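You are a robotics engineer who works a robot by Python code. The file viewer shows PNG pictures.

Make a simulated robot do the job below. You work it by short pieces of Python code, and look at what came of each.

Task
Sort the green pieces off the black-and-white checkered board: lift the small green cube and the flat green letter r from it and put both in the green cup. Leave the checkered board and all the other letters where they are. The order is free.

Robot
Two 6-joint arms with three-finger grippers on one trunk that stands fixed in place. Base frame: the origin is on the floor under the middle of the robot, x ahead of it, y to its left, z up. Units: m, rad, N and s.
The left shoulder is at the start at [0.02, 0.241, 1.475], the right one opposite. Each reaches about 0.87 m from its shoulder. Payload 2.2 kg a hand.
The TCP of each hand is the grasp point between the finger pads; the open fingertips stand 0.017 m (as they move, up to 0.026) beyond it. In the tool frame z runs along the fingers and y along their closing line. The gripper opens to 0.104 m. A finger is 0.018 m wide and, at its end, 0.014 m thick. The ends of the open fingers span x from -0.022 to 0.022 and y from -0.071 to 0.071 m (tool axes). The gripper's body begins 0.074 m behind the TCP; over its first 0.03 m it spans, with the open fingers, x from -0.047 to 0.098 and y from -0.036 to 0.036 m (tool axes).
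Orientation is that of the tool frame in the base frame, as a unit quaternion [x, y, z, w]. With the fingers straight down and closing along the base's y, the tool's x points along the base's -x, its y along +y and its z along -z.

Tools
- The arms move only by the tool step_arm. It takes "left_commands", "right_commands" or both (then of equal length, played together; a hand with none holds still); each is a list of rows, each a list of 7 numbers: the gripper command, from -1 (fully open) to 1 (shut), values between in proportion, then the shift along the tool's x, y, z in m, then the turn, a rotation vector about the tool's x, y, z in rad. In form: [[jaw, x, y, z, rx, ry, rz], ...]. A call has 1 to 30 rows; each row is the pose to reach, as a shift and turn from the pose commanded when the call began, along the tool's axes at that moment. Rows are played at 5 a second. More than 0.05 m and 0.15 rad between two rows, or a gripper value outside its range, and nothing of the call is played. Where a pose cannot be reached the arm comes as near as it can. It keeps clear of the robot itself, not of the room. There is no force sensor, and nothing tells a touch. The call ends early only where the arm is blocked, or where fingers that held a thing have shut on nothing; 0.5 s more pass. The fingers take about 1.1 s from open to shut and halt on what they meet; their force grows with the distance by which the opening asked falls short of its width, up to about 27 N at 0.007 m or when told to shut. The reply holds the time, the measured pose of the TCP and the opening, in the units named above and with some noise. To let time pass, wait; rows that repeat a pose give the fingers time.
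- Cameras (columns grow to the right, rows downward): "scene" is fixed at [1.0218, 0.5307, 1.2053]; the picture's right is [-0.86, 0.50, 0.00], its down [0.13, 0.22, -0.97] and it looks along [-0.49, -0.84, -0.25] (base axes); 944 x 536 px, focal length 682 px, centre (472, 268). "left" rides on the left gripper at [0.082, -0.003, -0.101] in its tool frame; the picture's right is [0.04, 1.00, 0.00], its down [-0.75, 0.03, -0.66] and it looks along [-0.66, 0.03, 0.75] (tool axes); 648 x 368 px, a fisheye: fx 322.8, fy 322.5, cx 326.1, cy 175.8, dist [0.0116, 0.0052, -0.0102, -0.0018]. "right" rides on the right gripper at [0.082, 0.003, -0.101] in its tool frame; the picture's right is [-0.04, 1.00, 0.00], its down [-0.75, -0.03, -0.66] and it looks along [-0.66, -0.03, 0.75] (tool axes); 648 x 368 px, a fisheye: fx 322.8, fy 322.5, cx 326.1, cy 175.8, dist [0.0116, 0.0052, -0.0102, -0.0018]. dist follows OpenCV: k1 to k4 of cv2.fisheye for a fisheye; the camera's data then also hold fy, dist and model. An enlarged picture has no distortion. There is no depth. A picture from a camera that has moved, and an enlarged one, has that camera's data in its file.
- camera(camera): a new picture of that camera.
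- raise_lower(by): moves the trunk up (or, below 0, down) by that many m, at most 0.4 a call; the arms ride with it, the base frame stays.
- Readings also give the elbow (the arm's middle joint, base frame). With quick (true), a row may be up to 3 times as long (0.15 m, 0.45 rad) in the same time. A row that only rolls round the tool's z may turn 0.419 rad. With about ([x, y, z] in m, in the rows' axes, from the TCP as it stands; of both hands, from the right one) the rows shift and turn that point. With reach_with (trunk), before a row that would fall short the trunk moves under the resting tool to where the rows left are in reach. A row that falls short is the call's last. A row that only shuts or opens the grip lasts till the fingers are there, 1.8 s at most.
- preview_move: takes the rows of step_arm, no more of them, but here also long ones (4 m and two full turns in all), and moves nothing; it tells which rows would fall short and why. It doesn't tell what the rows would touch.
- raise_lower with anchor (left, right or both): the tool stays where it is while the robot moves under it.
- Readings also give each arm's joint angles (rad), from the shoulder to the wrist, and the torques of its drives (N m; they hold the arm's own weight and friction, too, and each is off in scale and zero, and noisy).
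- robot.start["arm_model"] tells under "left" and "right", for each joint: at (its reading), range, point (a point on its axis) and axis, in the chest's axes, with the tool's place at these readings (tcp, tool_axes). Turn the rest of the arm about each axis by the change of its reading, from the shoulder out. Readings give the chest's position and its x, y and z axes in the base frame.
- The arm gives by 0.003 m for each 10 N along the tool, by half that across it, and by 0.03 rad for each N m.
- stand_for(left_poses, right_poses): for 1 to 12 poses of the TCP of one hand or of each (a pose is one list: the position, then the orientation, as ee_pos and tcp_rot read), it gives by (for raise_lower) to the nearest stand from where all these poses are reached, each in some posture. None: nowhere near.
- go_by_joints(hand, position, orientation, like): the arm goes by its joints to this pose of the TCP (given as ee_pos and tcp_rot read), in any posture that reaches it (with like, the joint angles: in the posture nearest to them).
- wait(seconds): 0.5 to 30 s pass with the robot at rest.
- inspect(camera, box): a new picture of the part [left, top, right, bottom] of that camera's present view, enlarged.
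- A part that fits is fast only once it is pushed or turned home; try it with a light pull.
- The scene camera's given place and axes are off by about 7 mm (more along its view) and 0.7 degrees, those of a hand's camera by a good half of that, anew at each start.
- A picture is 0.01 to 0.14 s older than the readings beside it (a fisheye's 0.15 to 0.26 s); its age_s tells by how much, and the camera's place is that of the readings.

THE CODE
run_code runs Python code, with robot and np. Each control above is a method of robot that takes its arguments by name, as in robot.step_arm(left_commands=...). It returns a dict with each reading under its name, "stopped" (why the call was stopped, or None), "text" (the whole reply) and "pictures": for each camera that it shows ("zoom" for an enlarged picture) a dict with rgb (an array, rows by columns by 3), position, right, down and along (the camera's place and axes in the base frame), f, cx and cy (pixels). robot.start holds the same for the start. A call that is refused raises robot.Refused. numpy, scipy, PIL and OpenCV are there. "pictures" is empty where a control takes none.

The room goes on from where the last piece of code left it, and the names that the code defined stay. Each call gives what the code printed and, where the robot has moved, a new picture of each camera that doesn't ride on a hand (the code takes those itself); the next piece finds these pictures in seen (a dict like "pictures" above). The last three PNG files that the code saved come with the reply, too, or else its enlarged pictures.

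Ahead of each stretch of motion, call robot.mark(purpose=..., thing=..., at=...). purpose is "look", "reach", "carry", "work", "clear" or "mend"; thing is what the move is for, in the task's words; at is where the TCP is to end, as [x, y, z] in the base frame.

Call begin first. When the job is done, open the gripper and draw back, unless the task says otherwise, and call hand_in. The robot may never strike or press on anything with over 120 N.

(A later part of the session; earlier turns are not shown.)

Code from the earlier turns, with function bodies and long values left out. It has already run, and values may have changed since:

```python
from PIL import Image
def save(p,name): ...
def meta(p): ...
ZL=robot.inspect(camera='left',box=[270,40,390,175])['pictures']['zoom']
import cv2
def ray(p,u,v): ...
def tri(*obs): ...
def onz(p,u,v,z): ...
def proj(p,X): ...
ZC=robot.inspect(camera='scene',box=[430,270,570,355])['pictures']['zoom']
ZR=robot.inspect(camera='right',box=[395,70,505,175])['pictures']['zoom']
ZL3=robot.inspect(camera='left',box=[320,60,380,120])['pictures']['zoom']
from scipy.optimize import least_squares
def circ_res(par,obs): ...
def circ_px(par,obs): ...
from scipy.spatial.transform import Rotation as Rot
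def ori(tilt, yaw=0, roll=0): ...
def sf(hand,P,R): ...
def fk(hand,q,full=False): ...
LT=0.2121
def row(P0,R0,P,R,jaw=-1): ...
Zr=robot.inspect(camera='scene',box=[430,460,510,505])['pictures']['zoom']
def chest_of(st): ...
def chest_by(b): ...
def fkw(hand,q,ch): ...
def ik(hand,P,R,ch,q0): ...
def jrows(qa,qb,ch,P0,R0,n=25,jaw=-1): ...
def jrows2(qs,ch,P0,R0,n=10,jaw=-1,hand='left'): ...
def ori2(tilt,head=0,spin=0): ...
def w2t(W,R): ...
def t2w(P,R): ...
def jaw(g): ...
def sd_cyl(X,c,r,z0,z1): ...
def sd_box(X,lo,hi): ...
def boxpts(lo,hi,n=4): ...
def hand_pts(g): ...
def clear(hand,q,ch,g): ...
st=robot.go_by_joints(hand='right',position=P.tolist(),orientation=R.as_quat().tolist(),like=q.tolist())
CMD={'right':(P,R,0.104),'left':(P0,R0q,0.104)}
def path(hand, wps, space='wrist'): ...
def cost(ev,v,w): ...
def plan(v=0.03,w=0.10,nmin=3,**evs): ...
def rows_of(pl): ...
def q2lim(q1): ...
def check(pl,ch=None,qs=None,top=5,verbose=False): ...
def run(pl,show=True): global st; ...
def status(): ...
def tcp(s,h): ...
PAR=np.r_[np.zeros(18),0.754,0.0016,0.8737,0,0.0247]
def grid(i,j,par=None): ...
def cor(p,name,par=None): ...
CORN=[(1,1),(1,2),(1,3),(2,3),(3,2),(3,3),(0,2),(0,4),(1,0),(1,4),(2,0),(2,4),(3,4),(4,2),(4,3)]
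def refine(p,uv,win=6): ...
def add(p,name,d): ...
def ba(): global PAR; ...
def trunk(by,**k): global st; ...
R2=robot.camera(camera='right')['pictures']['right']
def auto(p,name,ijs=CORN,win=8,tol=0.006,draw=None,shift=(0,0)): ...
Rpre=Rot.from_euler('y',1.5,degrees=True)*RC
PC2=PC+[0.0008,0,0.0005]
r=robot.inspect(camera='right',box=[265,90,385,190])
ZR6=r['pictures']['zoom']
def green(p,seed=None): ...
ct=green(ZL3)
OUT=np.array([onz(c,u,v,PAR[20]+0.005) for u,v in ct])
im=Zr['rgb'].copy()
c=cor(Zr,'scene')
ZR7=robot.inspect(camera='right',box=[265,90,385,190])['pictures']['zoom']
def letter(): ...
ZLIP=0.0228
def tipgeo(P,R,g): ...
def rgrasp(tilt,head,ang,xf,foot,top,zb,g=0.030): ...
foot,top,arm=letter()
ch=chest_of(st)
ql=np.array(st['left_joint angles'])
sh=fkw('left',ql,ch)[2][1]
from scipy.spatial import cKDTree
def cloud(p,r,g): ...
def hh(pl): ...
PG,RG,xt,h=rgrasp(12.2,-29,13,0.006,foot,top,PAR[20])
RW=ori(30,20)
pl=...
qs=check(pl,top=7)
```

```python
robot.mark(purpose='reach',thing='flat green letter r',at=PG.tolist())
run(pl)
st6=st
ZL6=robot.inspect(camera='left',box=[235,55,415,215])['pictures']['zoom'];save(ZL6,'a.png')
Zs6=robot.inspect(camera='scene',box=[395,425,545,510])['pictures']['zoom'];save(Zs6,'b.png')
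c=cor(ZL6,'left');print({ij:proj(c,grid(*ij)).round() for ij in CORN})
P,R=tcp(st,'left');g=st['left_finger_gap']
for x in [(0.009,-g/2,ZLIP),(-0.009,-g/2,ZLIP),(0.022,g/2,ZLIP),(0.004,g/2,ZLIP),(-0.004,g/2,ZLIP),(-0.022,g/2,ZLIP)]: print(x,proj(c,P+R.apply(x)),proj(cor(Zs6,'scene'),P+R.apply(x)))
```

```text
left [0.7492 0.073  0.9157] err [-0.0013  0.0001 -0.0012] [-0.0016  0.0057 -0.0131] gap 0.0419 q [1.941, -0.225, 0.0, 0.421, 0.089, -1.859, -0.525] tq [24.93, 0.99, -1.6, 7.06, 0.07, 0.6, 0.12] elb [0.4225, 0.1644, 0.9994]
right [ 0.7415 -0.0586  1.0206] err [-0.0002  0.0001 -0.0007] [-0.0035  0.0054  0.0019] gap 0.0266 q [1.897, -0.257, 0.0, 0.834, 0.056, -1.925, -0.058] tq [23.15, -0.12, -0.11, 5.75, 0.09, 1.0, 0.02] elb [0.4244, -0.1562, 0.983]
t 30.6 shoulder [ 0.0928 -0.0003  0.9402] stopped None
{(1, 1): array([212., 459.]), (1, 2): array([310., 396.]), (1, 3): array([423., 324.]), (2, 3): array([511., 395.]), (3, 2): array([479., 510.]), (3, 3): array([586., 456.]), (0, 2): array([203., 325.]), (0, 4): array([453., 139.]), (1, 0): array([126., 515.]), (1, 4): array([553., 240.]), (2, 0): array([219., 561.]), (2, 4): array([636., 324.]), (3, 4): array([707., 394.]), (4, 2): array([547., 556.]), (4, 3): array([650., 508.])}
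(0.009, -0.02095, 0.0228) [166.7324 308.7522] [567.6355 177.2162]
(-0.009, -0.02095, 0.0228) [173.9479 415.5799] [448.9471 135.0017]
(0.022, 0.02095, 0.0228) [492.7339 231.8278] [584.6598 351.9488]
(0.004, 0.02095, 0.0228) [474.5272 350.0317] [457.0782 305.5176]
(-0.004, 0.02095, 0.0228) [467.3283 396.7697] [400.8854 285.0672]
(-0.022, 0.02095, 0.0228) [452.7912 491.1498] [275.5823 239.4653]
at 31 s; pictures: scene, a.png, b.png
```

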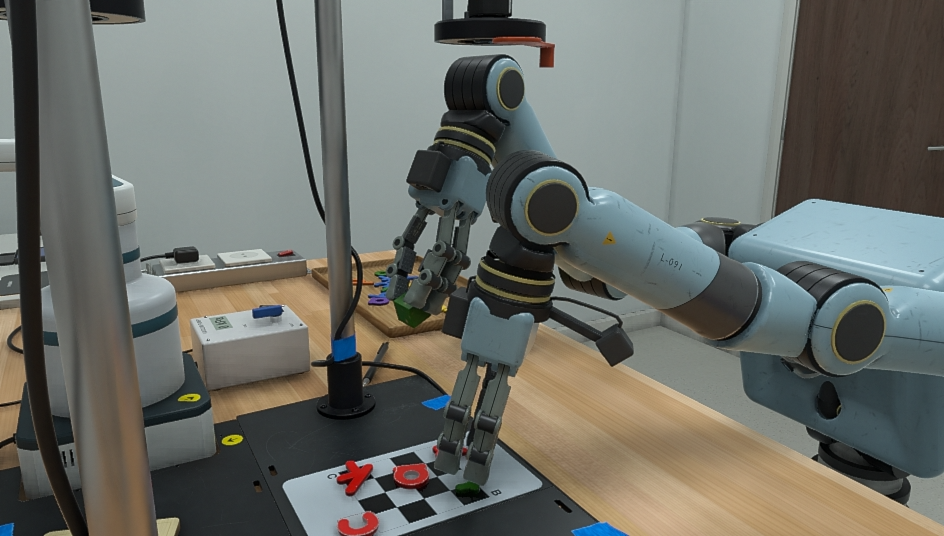

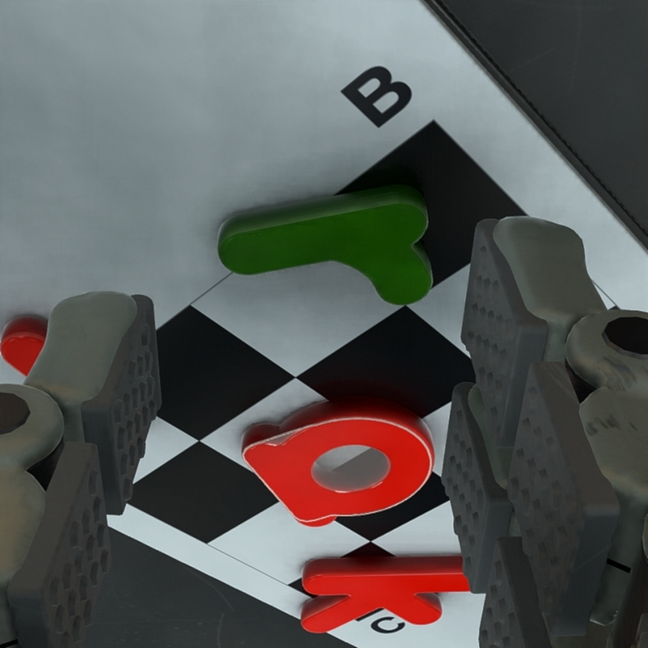

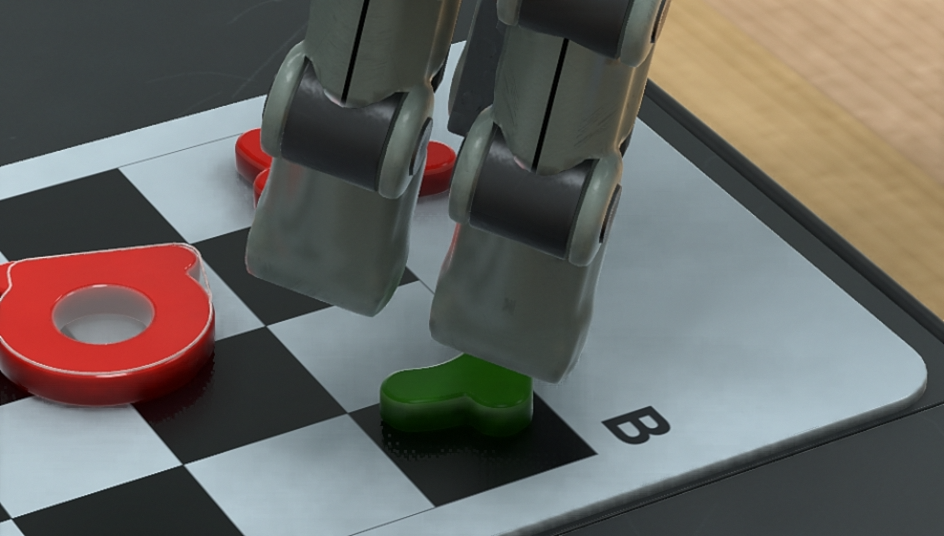

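```python
def pnp(p,name,d):
    c0=cor(p,name);pts=[(grid(*ij),refine(p,uv,4)) for ij,uv in d.items()]
    def mk(x):
        M=np.stack([c0['right'],c0['down'],c0['along']],1);o=dict(c0);o['position']=c0['position']+x[:3];o['right'],o['down'],o['along']=(Rot.from_rotvec(x[3:]).as_matrix()@M).T;return o
    s=least_squares(lambda x:np.r_[np.concatenate([proj(mk(x),X)-uv for X,uv in pts])/0.8,x[:3]/0.004,x[3:]/0.006],np.zeros(6),x_scale=0.003)
    print('pnp',s.x,'px',np.round(s.fun[:-6]*0.8,1));return mk(s.x)
def rcyl(xc,y,z,r,hl,e):
    a=np.linspace(0,2*np.pi,48,endpoint=False);o=[]
    for sg in [-1,1]:
        for b in np.linspace(0,np.pi/2,5):
            rr=r-e+e*np.cos(b);o.append(np.stack([0*a+xc+sg*(hl-e+e*np.sin(b)),y+rr*np.cos(a),z+rr*np.sin(a)],1))
    return np.vstack(o)
def tipparts(g):
    d={}
    for n,xc,s in [('T',0,-1),('A',0.013,1),('B',-0.013,1)]:
        d[n+'lip']=rcyl(xc,s*(g/2+0.0019),ZLIP,0.0019,0.009,0.0012);d[n+'sh']=rcyl(xc,s*(g/2+0.0077),ZLIP-0.0032,0.0058,0.009,0.002)
    return d
def fit_tips(P,R,g,feats):
    def f(x):
        d=tipparts(g+x[3]);r=[]
        for c,n,dirn,uv in feats:
            dirn=np.array(dirn,float);dirn/=np.linalg.norm(dirn);X=P+x[:3]+R.apply(d[n])-c['position']
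            dep=X@c['along'];U=np.stack([c['cx']+c['f']*(X@c['right'])/dep,c['cy']+c['f']*(X@c['down'])/dep],1)
            r.append(((U@dirn).max()-np.dot(uv,dirn))*dep.mean()/c['f']*1000)
        return r
    s=least_squares(f,np.zeros(4),x_scale=0.001);print('tip offset',s.x,'res mm',np.round(s.fun,2));return s.x
def overlay(c,P,R,g,name,extra=()):
    im=c['rgb'].copy()
    for n,X in tipparts(g).items():
        U=np.array([proj(c,x) for x in P+R.apply(X)]);cv2.polylines(im,[cv2.convexHull(U.round().astype(np.int32))],True,(255,255,0) if 'lip' in n else (0,255,255),1)
    for X in extra: cv2.circle(im,tuple(int(round(v)) for v in proj(c,X)),3,(255,0,255),-1)
    Image.fromarray(im).save(name)
cl=pnp(ZL6,'left',{(0,4):(435,120),(0,2):(191,304),(1,2):(296,377),(1,1):(200,441),(2,0):(207,543),(3,1):(371,541)})
cs=pnp(Zs6,'scene',{(0,4):(597,455),(1,4):(436,507),(1,3):(346,413),(1,2):(265,326),(2,3):(184,464),(1,0):(118,168)})
feats=[(cs,'Ash',(-0.34,0.94),(550,382)),(cs,'Bsh',(-0.34,0.94),(370,316)),(cs,'Ash',(-0.97,-0.22),(430,310)),(cs,'Bsh',(-0.97,-0.22),(247,245)),(cs,'Ash',(0.97,0.22),(592,318)),(cs,'Bsh',(0.97,0.22),(408,255)),
 (cl,'Ash',(0,-1),(520,216)),(cl,'Alip',(0,-1),(488,218)),(cl,'Alip',(-0.99,-0.13),(476,228)),(cl,'Tsh',(0,-1),(110,291)),(cl,'Tlip',(0,-1),(142,294)),(cl,'Tlip',(0.997,-0.07),(153,303)),(cl,'Blip',(0,-1),(464,382)),(cl,'Blip',(-0.99,-0.13),(453,392))]
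dx=fit_tips(P,R,g,feats)
overlay(cl,P+dx[:3],R,g+dx[3],'a.png',[foot,top,arm]);overlay(cs,P+dx[:3],R,g+dx[3],'b.png',[foot,top,arm])
print('shell heights',tipgeo(P+dx[:3],R,g)-PAR[20])
```

```text
pnp [ 0.0012  0.0009  0.0043  0.0011 -0.0012  0.0059] px [ 0.  -0.  -0.3  0.1  0.1  0.1  0.1 -0.   0.1 -0.3  0.1  0.2]
pnp [-0.0011  0.0021  0.0005 -0.0014 -0.0016  0.0024] px [-0.1  0.3  0.2 -0.2  0.1  0.1 -0.2 -0.3  0.1  0.  -0.1  0. ]
tip offset [0.0001 0.0006 0.0028 0.0003] res mm [ 0.1   0.12 -1.22 -0.9  -0.71 -1.01 -0.46 -0.02 -0.07  0.02  0.16  0.01
 -0.13  0.1 ]
shell heights [0.0178 0.0265 0.0174 0.0206]
at 31 s; pictures: a.png, b.png
```

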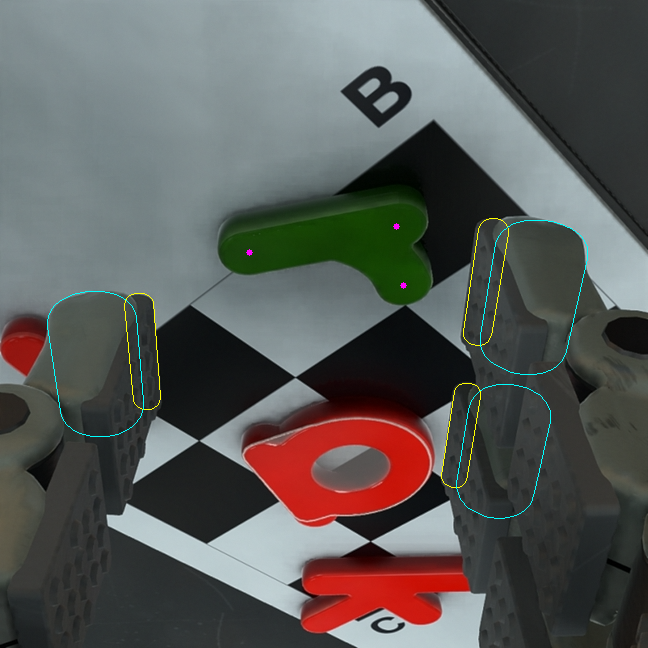

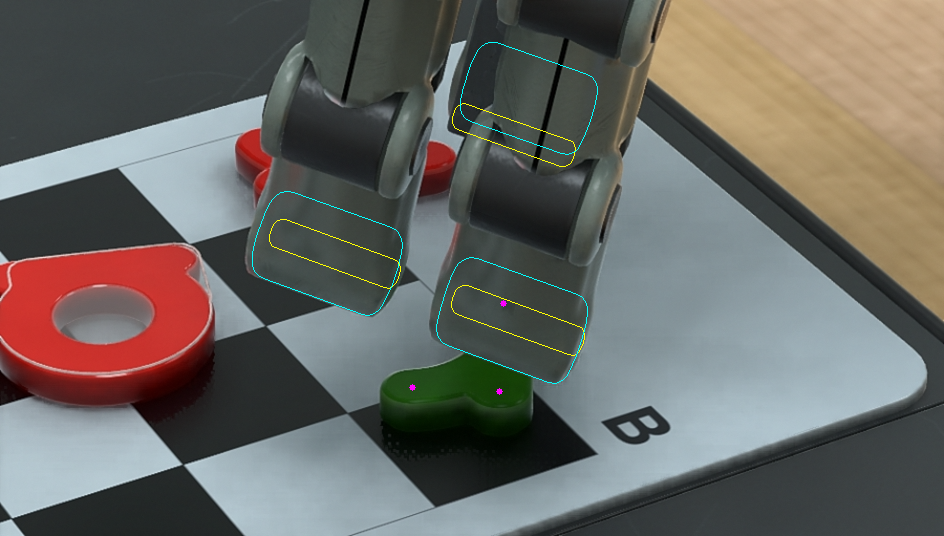

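```python
cz=pnp(Zr,'scene',{(0,4):(708,439),(1,3):(239,362),(1,2):(85,199),(0,2):(373,113)})
def disc(c,r,h,e=0.0008):
    a=np.linspace(0,2*np.pi,72,endpoint=False);o=[]
    for b in np.linspace(0,np.pi/2,4):
        rr=r-e+e*np.cos(b)
        for z in [h-e+e*np.sin(b),e-e*np.sin(b)]: o.append(np.stack([c[0]+rr*np.cos(a),c[1]+rr*np.sin(a),0*a+PAR[20]+z],1))
    return np.vstack(o)
def supp(c,X,dirn,uv):
    dirn=np.array(dirn,float);dirn/=np.linalg.norm(dirn);X=X-c['position'];dep=X@c['along']
    U=np.stack([c['cx']+c['f']*(X@c['right'])/dep,c['cy']+c['f']*(X@c['down'])/dep],1)
    return ((U@dirn).max()-np.dot(uv,dirn))*dep.mean()/c['f']*1000
lf=[(cl,0,(-1,0),(219,240)),(cl,0,(0,1),(245,274)),(cl,0,(-0.16,-0.99),(245,209)),(cl,1,(0,-1),(400,185)),(cl,1,(1,0),(428,215)),(cl,2,(0,1),(402,304)),(cl,2,(1,0),(432,275)),
    (cz,0,(0,-1),(530,122)),(cz,0,(-1,0),(470,165)),(cz,0,(1,0),(589,165)),(cz,1,(1,0),(586,340)),(cz,1,(0,1),(525,409)),(cz,2,(-1,0),(299,325)),(cz,2,(0,1),(365,401))]
s=least_squares(lambda x:[supp(c,disc(x[2*k:2*k+2],x[6],x[7]),d,uv) for c,k,d,uv in lf],np.r_[foot[:2],top[:2],arm[:2],0.0043,0.005],x_scale=0.001);print(s.x,np.round(s.fun,2))
foot,top,arm=[np.r_[s.x[2*k:2*k+2],PAR[20]+0.004] for k in range(3)]
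ch=chest_of(st);ql=np.array(st['left_joint angles']);mo=fkw('left',ql,ch)[0]-st['left_ee_pos'];print(mo);sh=fkw('left',ql,ch)[2][1]
print('d now',np.linalg.norm(fkw('left',ql,ch)[2][5]-sh),np.linalg.norm(t2w(P,R)-sh))
for ang in [12,15,18]:
  for head in [-34,-31,-28]:
    for tilt in np.arange(6,16,0.1):
        Pg,Rg,xt,h=rgrasp(tilt,head,ang,0.0068,foot,top,PAR[20])
        if np.linalg.norm(t2w(Pg-dx[:3],Rg)-sh)<0.661: break
    print(ang,head,round(tilt,1),Pg,round(xt,4),h*1000,(tipgeo(Pg,Rg,0.03)-PAR[20])*1000,[Rg.inv().apply(X-Pg)[:2] for X in (top,arm)])
```

```text
pnp [-0.001   0.0025 -0.0009 -0.0036 -0.0009  0.0025] px [-0.1  0.   0.6  0.3 -0.3 -0.4 -0.1  0.1]
[0.7461 0.0671 0.7577 0.0859 0.7672 0.0794 0.0045 0.0049] [ 0.04  0.04 -0.18  0.24 -0.01  0.07  0.08 -0.1   0.    0.16 -0.19 -0.07
 -0.06 -0.1 ]
[-0.0006  0.0005  0.0012]
d now 0.6581602788660205 0.6584573329905388
12 -34 12.4 [0.7543 0.0731 0.9015] 0.0114 [4.4241 4.6893] [0.     8.6765 1.097  4.2713] [array([0.0115, 0.0108]), array([0.0004, 0.0126])]
12 -31 12.2 [0.7542 0.0728 0.9012] 0.0114 [3.9395 4.5717] [0.     8.45   0.5588 3.6503] [array([0.0114, 0.0108]), array([0.0003, 0.0126])]
12 -28 12.0 [0.7542 0.0725 0.9008] 0.0114 [3.4671 4.4532] [0.     8.2036 0.036  3.0373] [array([0.0114, 0.0108]), array([0.0003, 0.0126])]
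15 -34 12.4 [0.7543 0.0723 0.9012] 0.0125 [3.9574 4.3701] [0.     8.5864 0.5678 3.7092] [array([0.0125, 0.0106]), array([0.0015, 0.013 ])]
15 -31 12.2 [0.7542 0.0721 0.9009] 0.0125 [3.4775 4.2564] [0.     8.3382 0.0366 3.0872] [array([0.0125, 0.0107]), array([0.0015, 0.013 ])]
15 -28 12.0 [0.7542 0.0718 0.901 ] 0.0125 [3.4892 4.6206] [0.4779 8.549  0.     2.9528] [array([0.0125, 0.0106]), array([0.0015, 0.013 ])]
18 -34 12.5 [0.7542 0.0716 0.9009] 0.0136 [3.4932 4.0657] [0.     8.5401 0.0375 3.1619] [array([0.0135, 0.0105]), array([0.0027, 0.0135])]
18 -31 12.3 [0.7542 0.0713 0.9011] 0.0136 [3.5053 4.446 ] [0.4897 8.7595 0.     3.0255] [array([0.0136, 0.0105]), array([0.0028, 0.0134])]
18 -28 12.1 [0.7541 0.071  0.9012] 0.0136 [3.5516 4.8466] [0.9987 8.9801 0.     2.9201] [array([0.0137, 0.0105]), array([0.0028, 0.0134])]
at 31 s; pictures: none, as the robot has not moved
```

```python
Pg,Rg,xt,h=rgrasp(12.1,-28,12,0.0065,foot,top,PAR[20])
Pc=CMD['left'][0]+(Pg-(P+dx[:3]))+[0,0,0.0002];Rc=Rg*R.inv()*CMD['left'][1]
pl=plan(left=path('left',[(Pc,Rc,0.038)],space='tcp'),v=0.005)
qs=check(pl);t=robot.preview_move(**rows_of(pl))['text'];print(t,Pc)
if t.startswith('every'):
    run(pl)
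    ZL7=robot.inspect(camera='left',box=[235,55,415,215])['pictures']['zoom']
    Zs7=robot.inspect(camera='scene',box=[395,435,545,520])['pictures']['zoom']
    P7,R7=tcp(st,'left');g7=st['left_finger_gap']
    def carry(cold,pold,pnew):
        # apply the correction found for an earlier picture to a new one
        Mo=np.stack([pold['right'],pold['down'],pold['along']],1);Mc=np.stack([cold['right'],cold['down'],cold['along']],1);Mn=np.stack([pnew['right'],pnew['down'],pnew['along']],1)
        o=dict(pnew);o['position']=pnew['position']+cold['position']-pold['position'];o['right'],o['down'],o['along']=(Mn@np.linalg.inv(Mo)@Mc).T;return o
    cl7=carry(cl,ZL6,ZL7);cs7=carry(cs,Zs6,Zs7)
    ex=[grid(*ij) for ij in CORN];print({ij:proj(cl7,grid(*ij)).round() for ij in CORN})
    overlay(cl7,P7+dx[:3],R7,g7,'a.png',ex);overlay(cs7,P7+dx[:3],R7,g7,'b.png',ex);save(ZL7,'c.png')
    print(tipgeo(P7+dx[:3],R7,g7)-PAR[20],[R7.inv().apply(X-P7-dx[:3]) for X in (foot,top,arm)])
```

```text
left 5 rows; ik err 0.0000; q4 min 0.35; q6 min -1.84; q2 margin 0.109 end [ 1.9452 -0.2312  0.      0.3543  0.0688 -1.7984 -0.4964]
    [('tips-board', -0.007), ('tips-letters', -0.006), ('tips-table', 0.005), ('fing-board', 0.027), ('fing-letters', 0.029)]
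every row is in reach [0.7551 0.0721 0.8994]
left [0.7533 0.0717 0.8993] err [-0.0018 -0.0004 -0.0001] [ 0.001   0.002  -0.0093] gap 0.0379 q [1.923, -0.232, 0.0, 0.403, 0.066, -1.827, -0.504] tq [24.58, 1.42, -1.09, 6.97, -0.1, 0.46, 0.14] elb [0.4275, 0.1626, 0.993]
right [ 0.7414 -0.0584  1.0207] err [-0.0003  0.0003 -0.0006] [-0.0035  0.0054  0.0019] gap 0.0266 q [1.897, -0.258, 0.0, 0.834, 0.056, -1.925, -0.058] tq [22.82, 0.21, -0.16, 6.19, 0.08, 0.89, -0.03] elb [0.4244, -0.1562, 0.983]
t 31.9 shoulder [ 0.0927 -0.0004  0.9402] stopped None
{(1, 1): array([177., 511.]), (1, 2): array([282., 448.]), (1, 3): array([403., 376.]), (2, 3): array([495., 449.]), (3, 2): array([459., 564.]), (3, 3): array([571., 511.]), (0, 2): array([169., 373.]), (0, 4): array([440., 185.]), (1, 0): array([ 85., 566.]), (1, 4): array([544., 291.]), (2, 0): array([183., 613.]), (2, 4): array([629., 378.]), (3, 4): array([699., 450.]), (4, 2): array([528., 610.]), (4, 3): array([637., 563.])}
[0.0016 0.0099 0.001  0.004 ] [array([ 0.0067, -0.0103,  0.0239]), array([0.0113, 0.0113, 0.0244]), array([0.0002, 0.0131, 0.0268])]
at 32 s; pictures: scene, a.png, b.png, c.png
```

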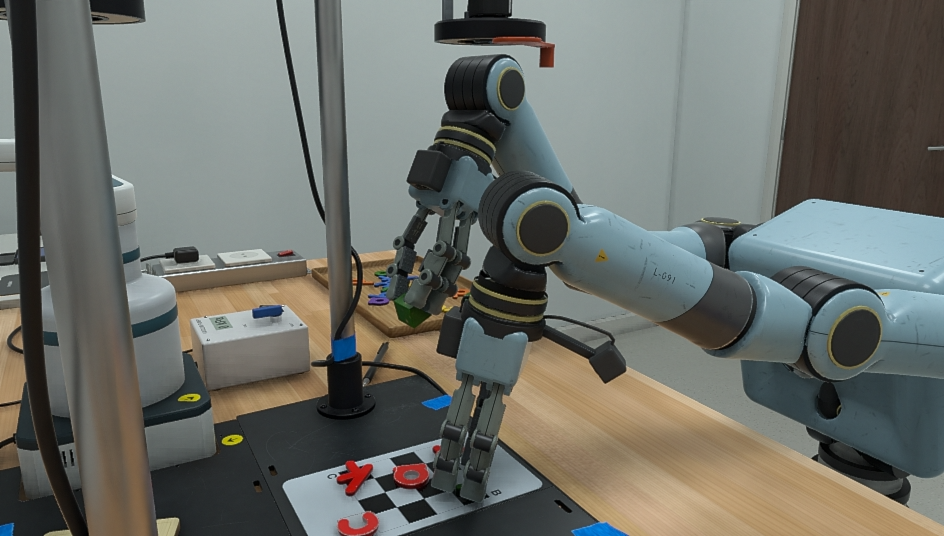

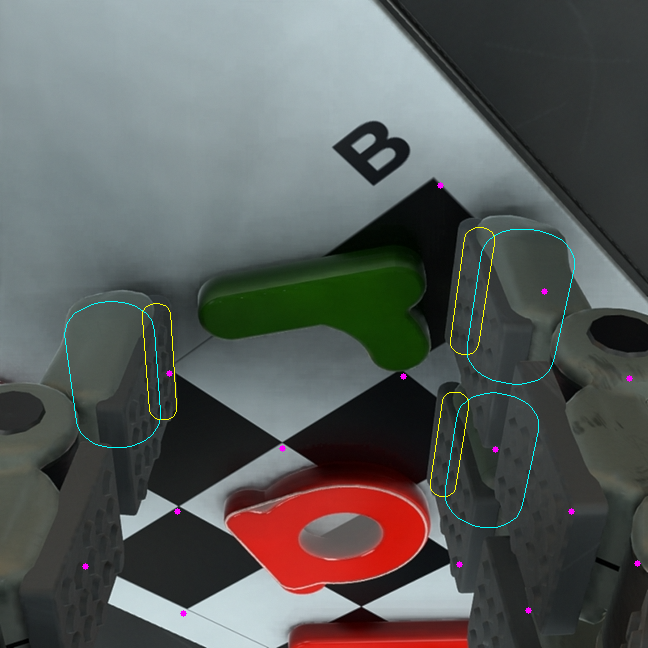

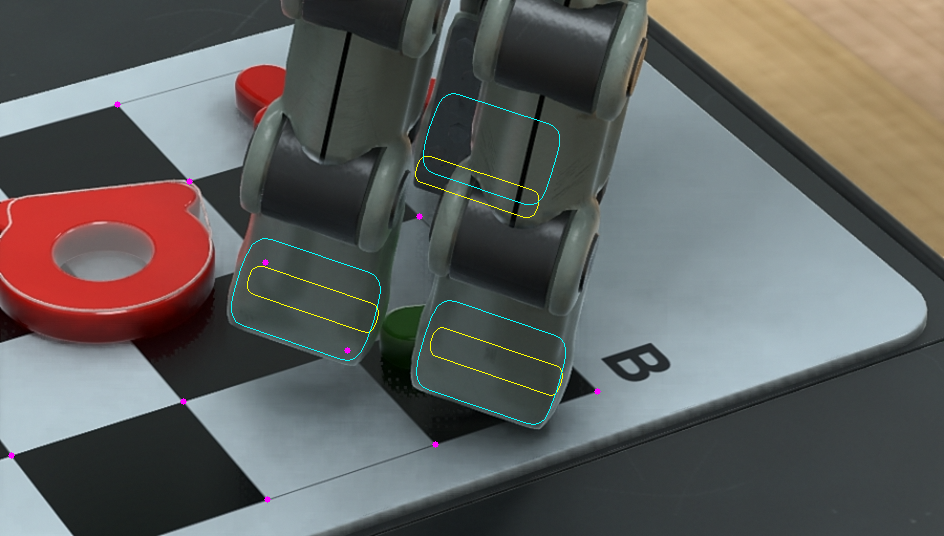

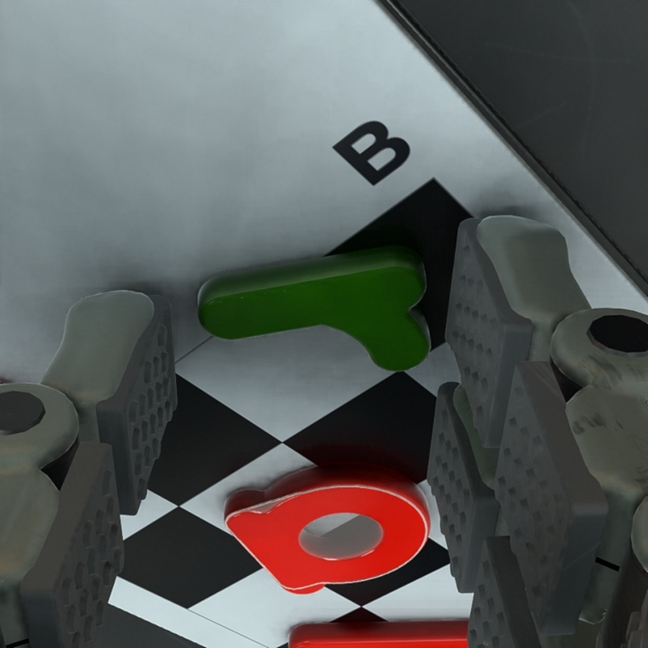

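```python
cl7=pnp(ZL7,'left',{(0,4):(434,178),(1,2):(283,442),(1,1):(179,506),(2,0):(188,608),(3,1):(361,607)})
cs7=pnp(Zs7,'scene',{(0,4):(597,392),(1,4):(436,444),(2,3):(184,401),(1,0):(118,105),(2,4):(267,499),(3,3):(12,455)})
feats=[(cs7,'Ash',(-0.32,0.95),(535,429)),(cs7,'Bsh',(-0.32,0.95),(350,365)),(cs7,'Ash',(-0.97,-0.22),(413,360)),(cs7,'Bsh',(-0.97,-0.22),(228,300)),(cs7,'Ash',(0.97,0.22),(573,365)),(cs7,'Bsh',(0.97,0.22),(386,305)),
 (cl7,'Ash',(0,-1),(505,215)),(cl7,'Alip',(0,-1),(472,218)),(cl7,'Alip',(-0.99,-0.13),(459,228)),(cl7,'Tsh',(0,-1),(125,290)),(cl7,'Tlip',(0,-1),(157,294)),(cl7,'Tlip',(0.997,-0.07),(170,303)),(cl7,'Blip',(0,-1),(450,382)),(cl7,'Blip',(-0.99,-0.13),(438,392))]
dx7=fit_tips(P7,R7,g7,feats)
print(tipgeo(P7+dx7[:3],R7,g7)-PAR[20]+0.0003,[R7.inv().apply(X-P7-dx7[:3]) for X in (foot,top,arm)])
print('cam in tool',R.inv().apply(ZL6['position']-P),R7.inv().apply(ZL7['position']-P7))
Zx=robot.inspect(camera='scene',box=[450,480,510,514])['pictures']['zoom'];save(Zx,'a.png')
```

```text
pnp [ 0.0026  0.0022  0.0057  0.0009  0.0008 -0.0058] px [ 0.2  0.  -0.   0.1 -0.1  0.2 -0.1 -0.1 -0.1 -0.1]
pnp [-0.001   0.0018  0.0007 -0.0011 -0.002   0.0019] px [-0.   0.2  0.4 -0.2  0.2  0.2 -0.3 -0.1 -0.4 -0.   0.1 -0.1]
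tip offset [ 0.      0.0009  0.0024 -0.0002] res mm [-0.06  0.03 -0.95 -0.82 -0.97 -0.84 -0.16  0.37  0.03 -0.35 -0.02 -0.01
  0.2  -0.11]
[0.0015 0.0098 0.0009 0.0039] [array([ 0.0064, -0.0105,  0.0236]), array([0.011 , 0.0111, 0.024 ]), array([-0.0002,  0.0129,  0.0264])]
cam in tool [ 0.0835 -0.0024 -0.1004] [ 0.0843 -0.0023 -0.0988]
at 32 s; pictures: a.png
```

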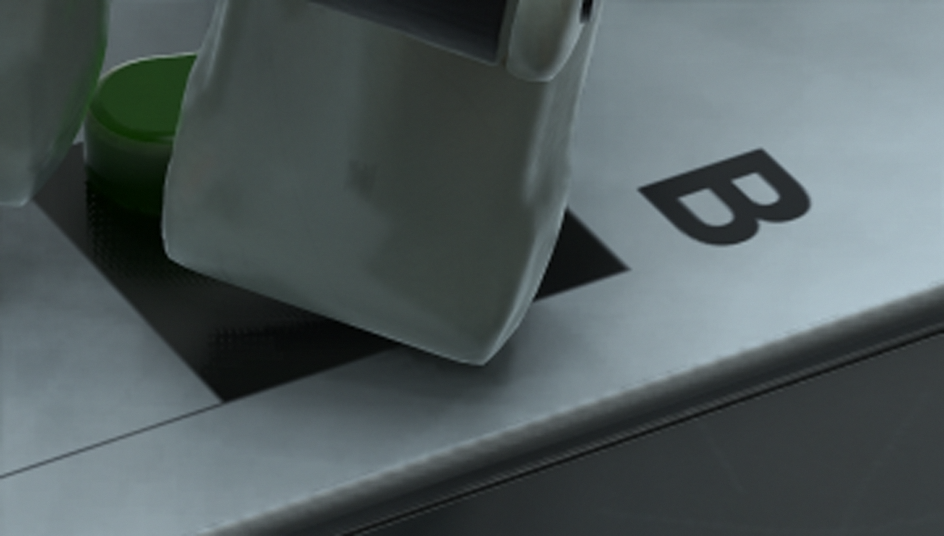

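```python
Pc2=Pc+[0,0,-0.0014]
run({'left':[(Pc2,Rc,0.038),(Pc2,Rc,0.026)]})
ZL8=robot.inspect(camera='left',box=[235,55,415,215])['pictures']['zoom'];save(ZL8,'a.png')
Zx8=robot.inspect(camera='scene',box=[450,480,510,514])['pictures']['zoom'];save(Zx8,'b.png')
```

```text
left [0.7531 0.0715 0.899 ] err [-0.002  -0.0006  0.001 ] [-0.0029  0.0037 -0.0071] gap 0.0316 q [1.918, -0.232, 0.0, 0.412, 0.068, -1.831, -0.504] tq [22.87, 2.0, -1.42, 4.91, -0.16, 0.1, 0.12] elb [0.4251, 0.1611, 0.9901]
right [ 0.7413 -0.0585  1.0208] err [-0.0004  0.0002 -0.0005] [-0.0031  0.0035  0.0019] gap 0.0266 q [1.897, -0.258, 0.0, 0.834, 0.056, -1.925, -0.058] tq [22.88, -0.23, -0.07, 6.13, 0.08, 0.91, 0.02] elb [0.4244, -0.1562, 0.983]
t 33.1 shoulder [ 0.0925 -0.0004  0.9402] stopped None
at 33 s; pictures: scene, a.png, b.png
```

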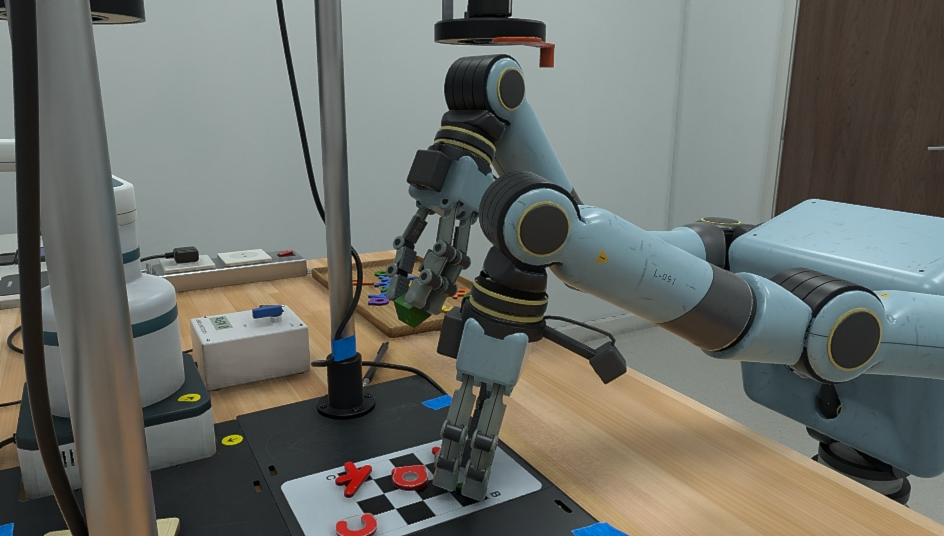

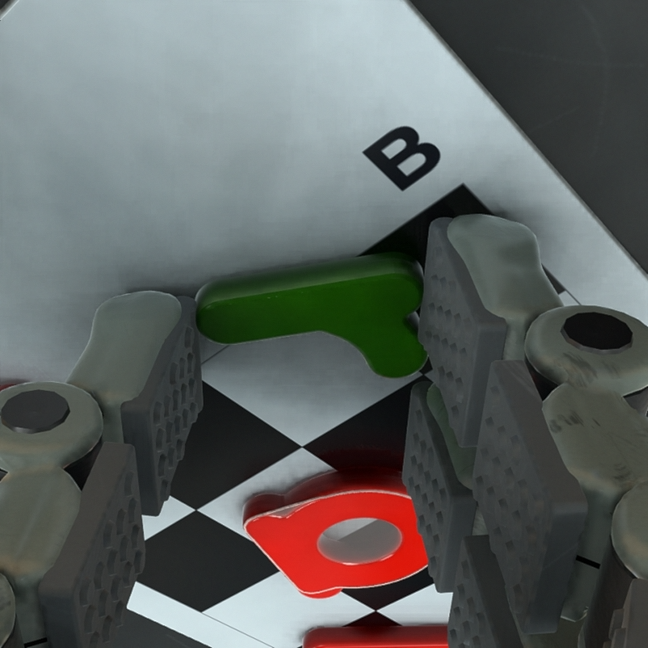

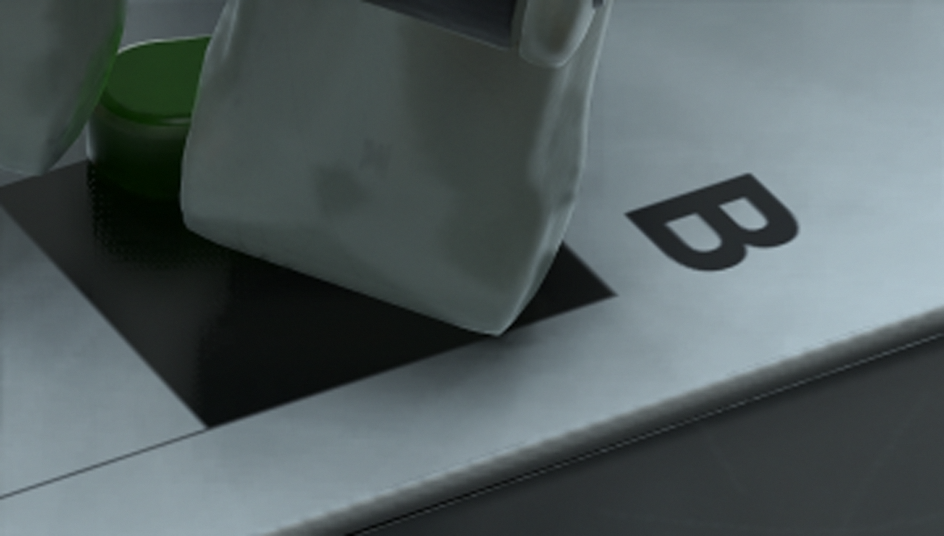

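```python
robot.mark(purpose='carry',thing='flat green letter r',at=[0.64,0.0,0.888])
Rl=ori2(14,-28,0)*ori2(12.1,-28,0).inv()*Rc
pl=plan(left=path('left',[(Pc2+[-0.002,0.001,0.02],Rl,0.026)],space='tcp'),v=0.008)
print(robot.preview_move(**rows_of(pl))['text'])
run(pl)
ZL9=robot.inspect(camera='left',box=[235,55,415,215])['pictures']['zoom'];save(ZL9,'a.png')
Zs9=robot.inspect(camera='scene',box=[395,425,545,510])['pictures']['zoom'];save(Zs9,'b.png')
```

```text
every row is in reach
left [0.7501 0.0738 0.9164] err [-0.003   0.0007 -0.0016] [-0.0004  0.0099 -0.0089] gap 0.0316 q [1.916, -0.227, 0.0, 0.475, 0.079, -1.866, -0.501] tq [25.33, 1.18, -1.33, 6.45, -0.08, 0.55, 0.03] elb [0.425, 0.162, 0.9907]
right [ 0.7415 -0.0585  1.0208] err [-0.0002  0.0002 -0.0005] [-0.0031  0.0035  0.0019] gap 0.0266 q [1.897, -0.257, 0.0, 0.834, 0.056, -1.925, -0.058] tq [22.64, 0.2, -0.22, 5.88, 0.12, 0.94, 0.01] elb [0.4244, -0.1562, 0.983]
t 34.3 shoulder [ 0.0927 -0.0003  0.9402] stopped None
at 34 s; pictures: scene, a.png, b.png
```

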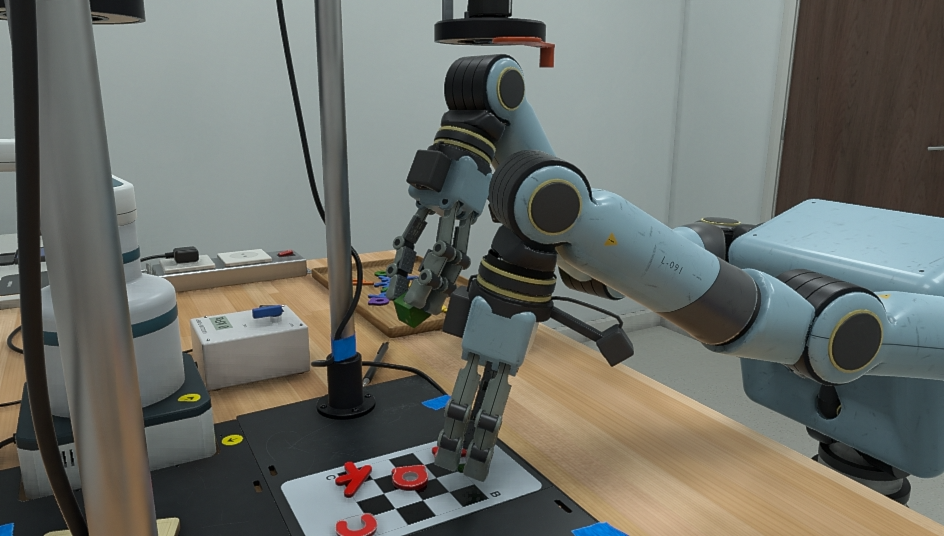

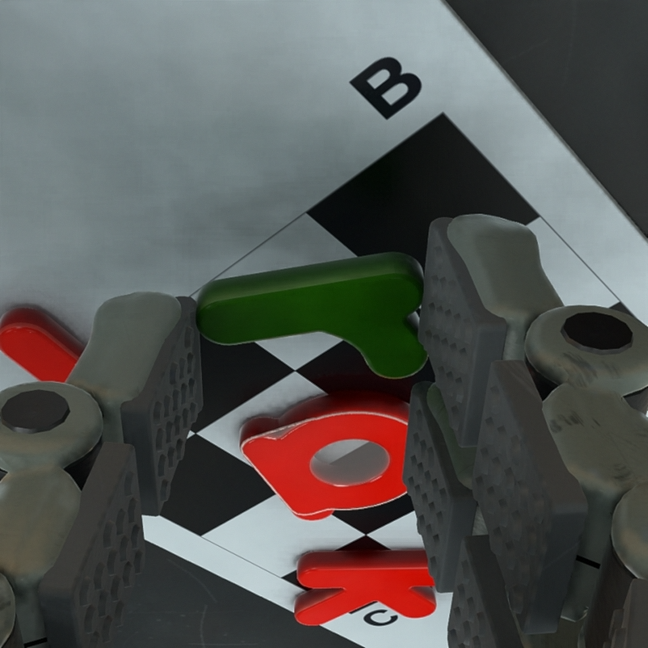

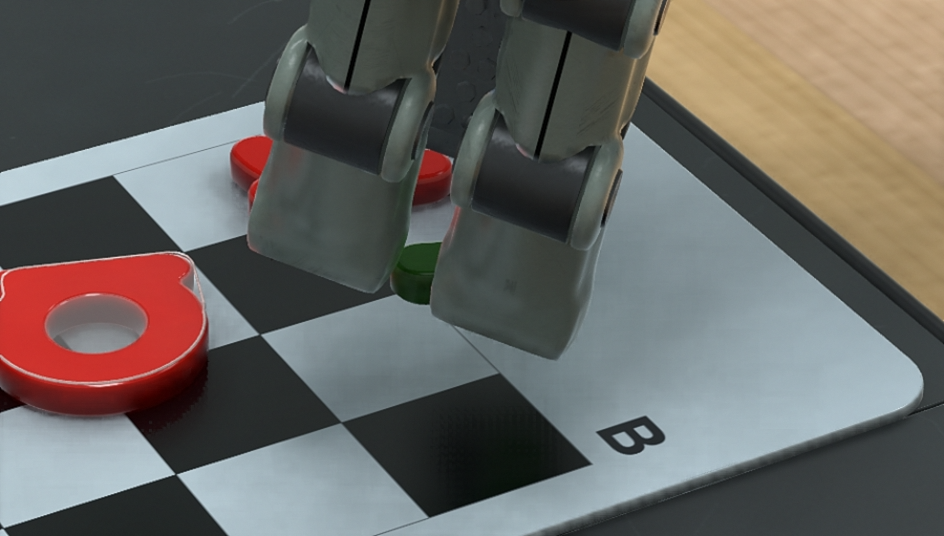

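```python
RGR=Rc  # commanded orientation at which the r lay flat
RV=ori2(23,-18,0)*ori2(12.1,-28,0).inv()*Rc
pl=plan(left=path('left',[(w2t((0.668,0.092,1.16),RV),RV,0.026)]),v=0.015,w=0.06)
qs=check(pl,top=7);print(robot.preview_move(**rows_of(pl))['text'],hh(pl),pl['left'][-1][0])
qs['right']=np.array(st['right_joint angles'])
for b in [-0.48,-0.42,-0.35,-0.27]:
    print(b);check({'left':[pl['left'][-1]],'right':[CMD['right']]},chest_by(b),qs,top=3)
RM=Rot.from_euler('z',-58,degrees=True)*RGR
PM=np.array([0.632,-0.022,0.888])
check({'left':[(PM,RM,0.03)],'right':[(np.array([0.628,-0.018,0.885]),ori2(2,90,0),0.02)]},chest_by(-0.27),qs)
for t in [24,28]:
    RK=ori(t,0);check({'right':[(np.array([0.5315,-0.25,0.912])-RK.apply([0.006,0.002,0.022]),RK,0.038)]},chest_by(-0.27),qs)
```

```text
left 5 rows; ik err 0.0000; q4 min 0.52; q6 min -1.92; q2 margin 0.096 end [ 1.8369 -0.2559  0.      0.7818  0.0125 -1.925  -0.4895]
    [('wrist-pivot', 0.013), ('tips-letters', 0.015), ('tips-board', 0.016), ('fore-pivot', 0.018), ('tips-table', 0.028), ('wrist-cap', 0.03), ('wrist-ring', 0.034)]
every row is in reach [0.0376 0.0344 0.0332 0.0302 0.0304] [0.7482 0.0673 0.9652]
-0.48
left 1 rows; ik err 0.0000; q4 min 0.80; q6 min -1.84; q2 margin 0.106 end [ 1.6558 -0.258   0.      0.7994 -0.0127 -1.8442 -0.5073]
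    [('wrist-pivot', 0.013), ('fore-pivot', 0.018), ('wrist-cap', 0.03)]
right 1 rows; ik err 0.0000; q4 min 0.90; q6 min -1.86; q2 margin 0.100 end [ 1.6879 -0.262   0.      0.904   0.0248 -1.8649 -0.0807]
    [('fing-pole', 0.019), ('body-pole', 0.031), ('tips-pole', 0.036)]
-0.42
left 1 rows; ik err 0.0000; q4 min 0.79; q6 min -1.74; q2 margin 0.108 end [ 1.5059 -0.2567  0.      0.785  -0.0319 -1.739  -0.5232]
    [('wrist-pivot', 0.013), ('fore-pivot', 0.018), ('wrist-cap', 0.03)]
right 1 rows; ik err 0.0000; q4 min 0.93; q6 min -1.78; q2 margin 0.100 end [ 1.5138 -0.2654  0.      0.9338 -0.0025 -1.7813 -0.1048]
    [('fing-pole', 0.019), ('body-pole', 0.031), ('tips-pole', 0.036)]
-0.35
left 1 rows; ik err 0.0000; q4 min 0.72; q6 min -1.59; q2 margin 0.109 end [ 1.3697 -0.2513  0.      0.7223 -0.0449 -1.5945 -0.536 ]
    [('wrist-pivot', 0.013), ('fore-pivot', 0.018), ('wrist-cap', 0.03)]
right 1 rows; ik err 0.0000; q4 min 0.93; q6 min -1.66; q2 margin 0.093 end [ 1.3437 -0.2652  0.      0.9311 -0.0243 -1.6646 -0.1284]
    [('fing-pole', 0.019), ('body-pole', 0.031), ('tips-pole', 0.036)]
-0.27
left 1 rows; ik err 0.0000; q4 min 0.55; q6 min -1.38; q2 margin 0.113 end [ 1.2821 -0.2397  0.      0.5478 -0.0456 -1.38   -0.5415]
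    [('wrist-pivot', 0.013), ('fore-pivot', 0.018), ('wrist-cap', 0.03)]
right 1 rows; ik err 0.0000; q4 min 0.87; q6 min -1.50; q2 margin 0.086 end [ 1.1935 -0.2585  0.      0.8702 -0.036  -1.5031 -0.1486]
    [('fing-pole', 0.019), ('body-pole', 0.031), ('tips-pole', 0.036)]
left 1 rows; ik err 0.0000; q4 min 0.70; q6 min -1.67; q2 margin -0.040 end [ 1.0809 -0.3692  0.      0.7019  0.0094 -1.6724 -1.4506]
    [('tips-table', -0.006), ('tips-board', 0.013), ('fing-board', 0.022), ('fing-table', 0.028), ('fing-letters', 0.055)]
right 1 rows; ik err 0.0000; q4 min 0.71; q6 min -1.75; q2 margin -0.036 end [ 1.0815 -0.3651  0.      0.7082 -0.1544 -1.7532  0.2864]
    [('tips-table', -0.004), ('tips-board', 0.03), ('fing-table', 0.031), ('fing-board', 0.034), ('fing-letters', 0.083)]
right 1 rows; ik err 0.0000; q4 min 1.98; q6 min -2.01; q2 margin 0.243 end [ 0.5007  0.045   0.      1.978   0.0499 -2.0065  0.0199]
    [('tips-cup', -0.02), ('fing-cup', 0.012), ('tips-table', 0.04), ('body-cup', 0.068), ('fing-table', 0.072)]
right 1 rows; ik err 0.0000; q4 min 2.03; q6 min -1.94; q2 margin 0.233 end [ 0.4544  0.048   0.      2.0288  0.0516 -1.941   0.023 ]
    [('tips-cup', -0.021), ('fing-cup', 0.01), ('tips-table', 0.039), ('body-cup', 0.066), ('fing-table', 0.07)]
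at 34 s; pictures: scene
```

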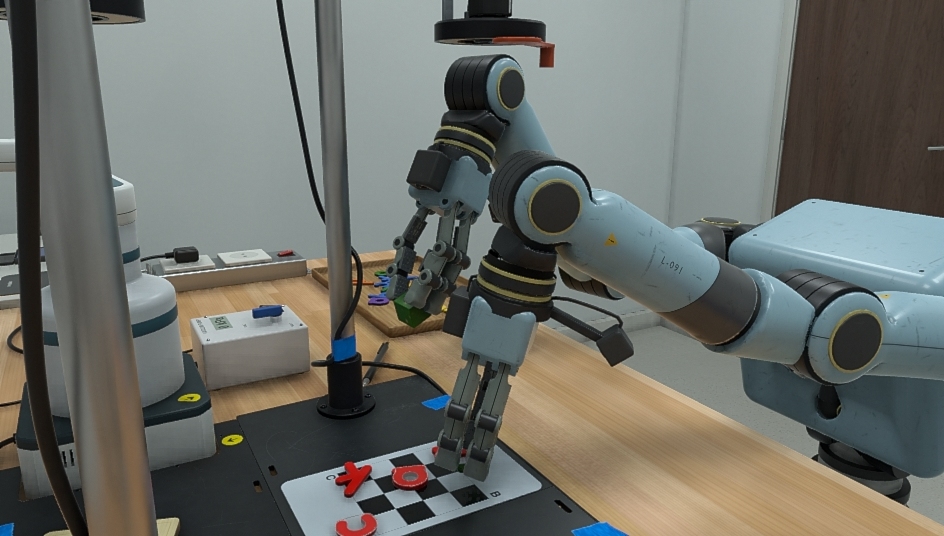

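```python
print('cable',[onz(cor(ZL,'left'),u,v,0.864) for u,v in [(50,3),(200,10),(400,20)]])
for b in [-0.21,-0.23,-0.25]:
    c=chest_by(b)
    for q4 in [0.35,0.42]:
        o=[]
        for h,zw in [('left',1.093),('right',1.097)]:
            f=lambda q1:fkw(h,[q1,q2lim(q1),0,q4,0,-1.5,0],c)[2][5]
            q1=least_squares(lambda x:f(x[0])[2]-zw,[1.2]).x[0];o.append((round(q1,2),f(q1)))
        print(b,q4,o)
for a in [-58,-65]:
    RM=Rot.from_euler('z',a,degrees=True)*RGR;print(a,[RM.apply(np.array(x)+[0,0,LT]) for x in [(0.0064,-0.0108,0.0236),(0.011,0.0108,0.024),(-0.0002,0.0126,0.0264)]])
RV=ori2(25,-16,0)*ori2(12.1,-28,0).inv()*Rc
pl=plan(left=path('left',[(w2t((0.662,0.095,1.162),RV),RV,0.026)]),v=0.014,w=0.05)
qs=check(pl,top=9);print(robot.preview_move(**rows_of(pl))['text'],hh(pl),pl['left'][-1][0])
check({'left':[pl['left'][-1]]},chest_by(-0.235),qs,top=3)
```

```text
cable [array([ 0.6843, -0.0384,  0.864 ]), array([0.6846, 0.0083, 0.864 ]), array([0.6853, 0.071 , 0.864 ])]
-0.21 0.35 [(np.float64(1.14), array([0.6279, 0.0259, 1.093 ])), (np.float64(1.15), array([ 0.6289, -0.0248,  1.097 ]))]
-0.21 0.42 [(np.float64(1.1), array([0.6272, 0.0308, 1.093 ])), (np.float64(1.11), array([ 0.6281, -0.0298,  1.097 ]))]
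-0.23 0.35 [(np.float64(1.18), array([0.6345, 0.0226, 1.093 ])), (np.float64(1.19), array([ 0.6354, -0.0215,  1.097 ]))]
-0.23 0.42 [(np.float64(1.15), array([0.6338, 0.0275, 1.093 ])), (np.float64(1.15), array([ 0.6346, -0.0265,  1.097 ]))]
-0.25 0.35 [(np.float64(1.22), array([0.6406, 0.0198, 1.093 ])), (np.float64(1.23), array([ 0.6414, -0.019 ,  1.097 ]))]
-0.25 0.42 [(np.float64(1.19), array([0.6397, 0.0242, 1.093 ])), (np.float64(1.19), array([ 0.6404, -0.0232,  1.097 ]))]
-58 [array([-0.0042, -0.042 , -0.2322]), array([ 0.0179, -0.0417, -0.2322]), array([ 0.0175, -0.0533, -0.2322])]
-65 [array([-0.0093, -0.0412, -0.2322]), array([ 0.0127, -0.0435, -0.2322]), array([ 0.0109, -0.055 , -0.2322])]
left 6 rows; ik err 0.0000; q4 min 0.51; q6 min -1.92; q2 margin 0.099 end [ 1.8172 -0.2556  0.      0.8354 -0.0057 -1.9241 -0.5011]
    [('wrist-pivot', 0.013), ('tips-letters', 0.014), ('tips-board', 0.015), ('fore-pivot', 0.018), ('tips-table', 0.027), ('elbow-table', 0.03), ('wrist-cap', 0.031), ('upper-table', 0.033), ('wrist-ring', 0.034)]
every row is in reach [0.0386 0.036  0.0366 0.0336 0.0337 0.0347] [0.7495 0.0712 0.9703]
left 1 rows; ik err 0.0000; q4 min 0.54; q6 min -1.29; q2 margin 0.113 end [ 1.2207 -0.2342  0.      0.5359 -0.0615 -1.2871 -0.5492]
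    [('wrist-pivot', 0.013), ('fore-pivot', 0.018), ('wrist-cap', 0.031)]
at 34 s; pictures: scene
```

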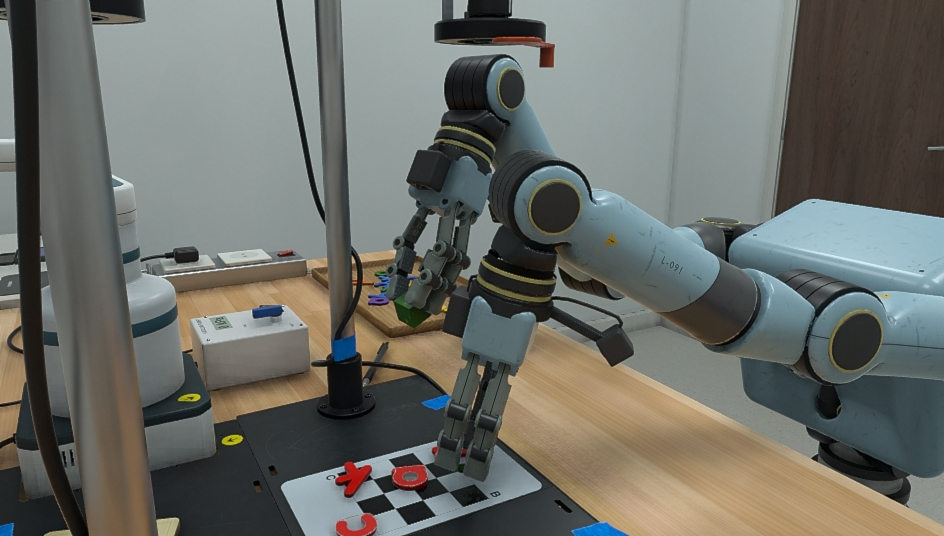

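```python
robot.mark(purpose='carry',thing='flat green letter r',at=[0.632,-0.02,0.887])
run(pl)
if not st['stopped']: trunk(0.298,anchor='both')
ZLa=robot.inspect(camera='left',box=[235,55,415,215])['pictures']['zoom']
ZRa=robot.inspect(camera='right',box=[235,55,415,215])['pictures']['zoom']
Image.fromarray(np.hstack([ZLa['rgb'],ZRa['rgb']])).save('a.png')
obs=[(ZC,243,175),(ZC,652,180),(ZC,440,112),(ZC,450,236),(ZC,300,216),(ZC,600,218),(ZC,320,124),(ZC,570,128)]
cC=cor(ZC,'scene');cR=cor(ZR,'right');cR2=cor(R2,'right')
obs=[(cC,u,v) for _,u,v in obs]+[(cR,u,v) for u,v in [(124,415),(250,523),(340,231),(200,283),(150,480),(420,246)]]+[(cR2,485,86),(cR2,425,25),(cR2,574,10)]
f=least_squares(circ_px,[0.53,-0.25,0.92,0.045],args=(obs,),x_scale=0.01);print('cup rim',f.x,np.array(f.fun));CUP=f.x
```

```text
left [0.7481 0.0712 0.9678] err [-0.0014 -0.     -0.0025] [ 0.0004  0.0044 -0.0135] gap 0.0316 q [1.813, -0.255, 0.0, 0.846, -0.002, -1.936, -0.513] tq [23.78, 0.79, -1.5, 5.61, 0.0, 0.9, 0.02] elb [0.4261, 0.1569, 0.954]
right [ 0.7414 -0.0583  1.0207] err [-0.0003  0.0004 -0.0006] [-0.0035  0.0054  0.0019] gap 0.0266 q [1.897, -0.257, 0.0, 0.834, 0.056, -1.925, -0.058] tq [22.61, 0.02, -0.01, 6.08, 0.0, 0.9, -0.02] elb [0.4244, -0.1562, 0.983]
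t 35.9 shoulder [ 0.0927 -0.0002  0.9401] stopped None
 [-0.435, 0.307] [[0.9991, 0.0, -0.0417], [0.0, 1.0, 0.0], [0.0417, 0.0, 0.9991]]
left [0.7482 0.0714 0.9675] err [-0.0013  0.0002 -0.0028] [ 0.0029  0.0055 -0.013 ] gap 0.0316 q [1.216, -0.232, 0.0, 0.548, -0.056, -1.299, -0.565] tq [25.63, -0.84, -0.55, 7.12, -0.01, 0.84, 0.08] elb [0.352, 0.1609, 1.1402]
right [ 0.7425 -0.0589  1.0192] err [ 0.0008 -0.0002 -0.0021] [-0.0035  0.0054  0.0019] gap 0.0266 q [1.152, -0.255, 0.0, 0.813, -0.04, -1.424, -0.155] tq [24.03, -2.95, 0.08, 7.92, 0.19, 0.79, -0.01] elb [0.3442, -0.1568, 1.1181]
t 40.8 shoulder [0.0316 0.0001 1.2402] stopped None
cup rim [ 0.5289 -0.2524  0.9206  0.0449] [-0.0005  0.0023  0.0009  0.0004  0.0003  0.0008  0.0004  0.0009  0.0004
  0.0022 -0.0007 -0.0006 -0.0001  0.0003 -0.0011 -0.     -0.0005]
at 41 s; pictures: scene, a.png
```

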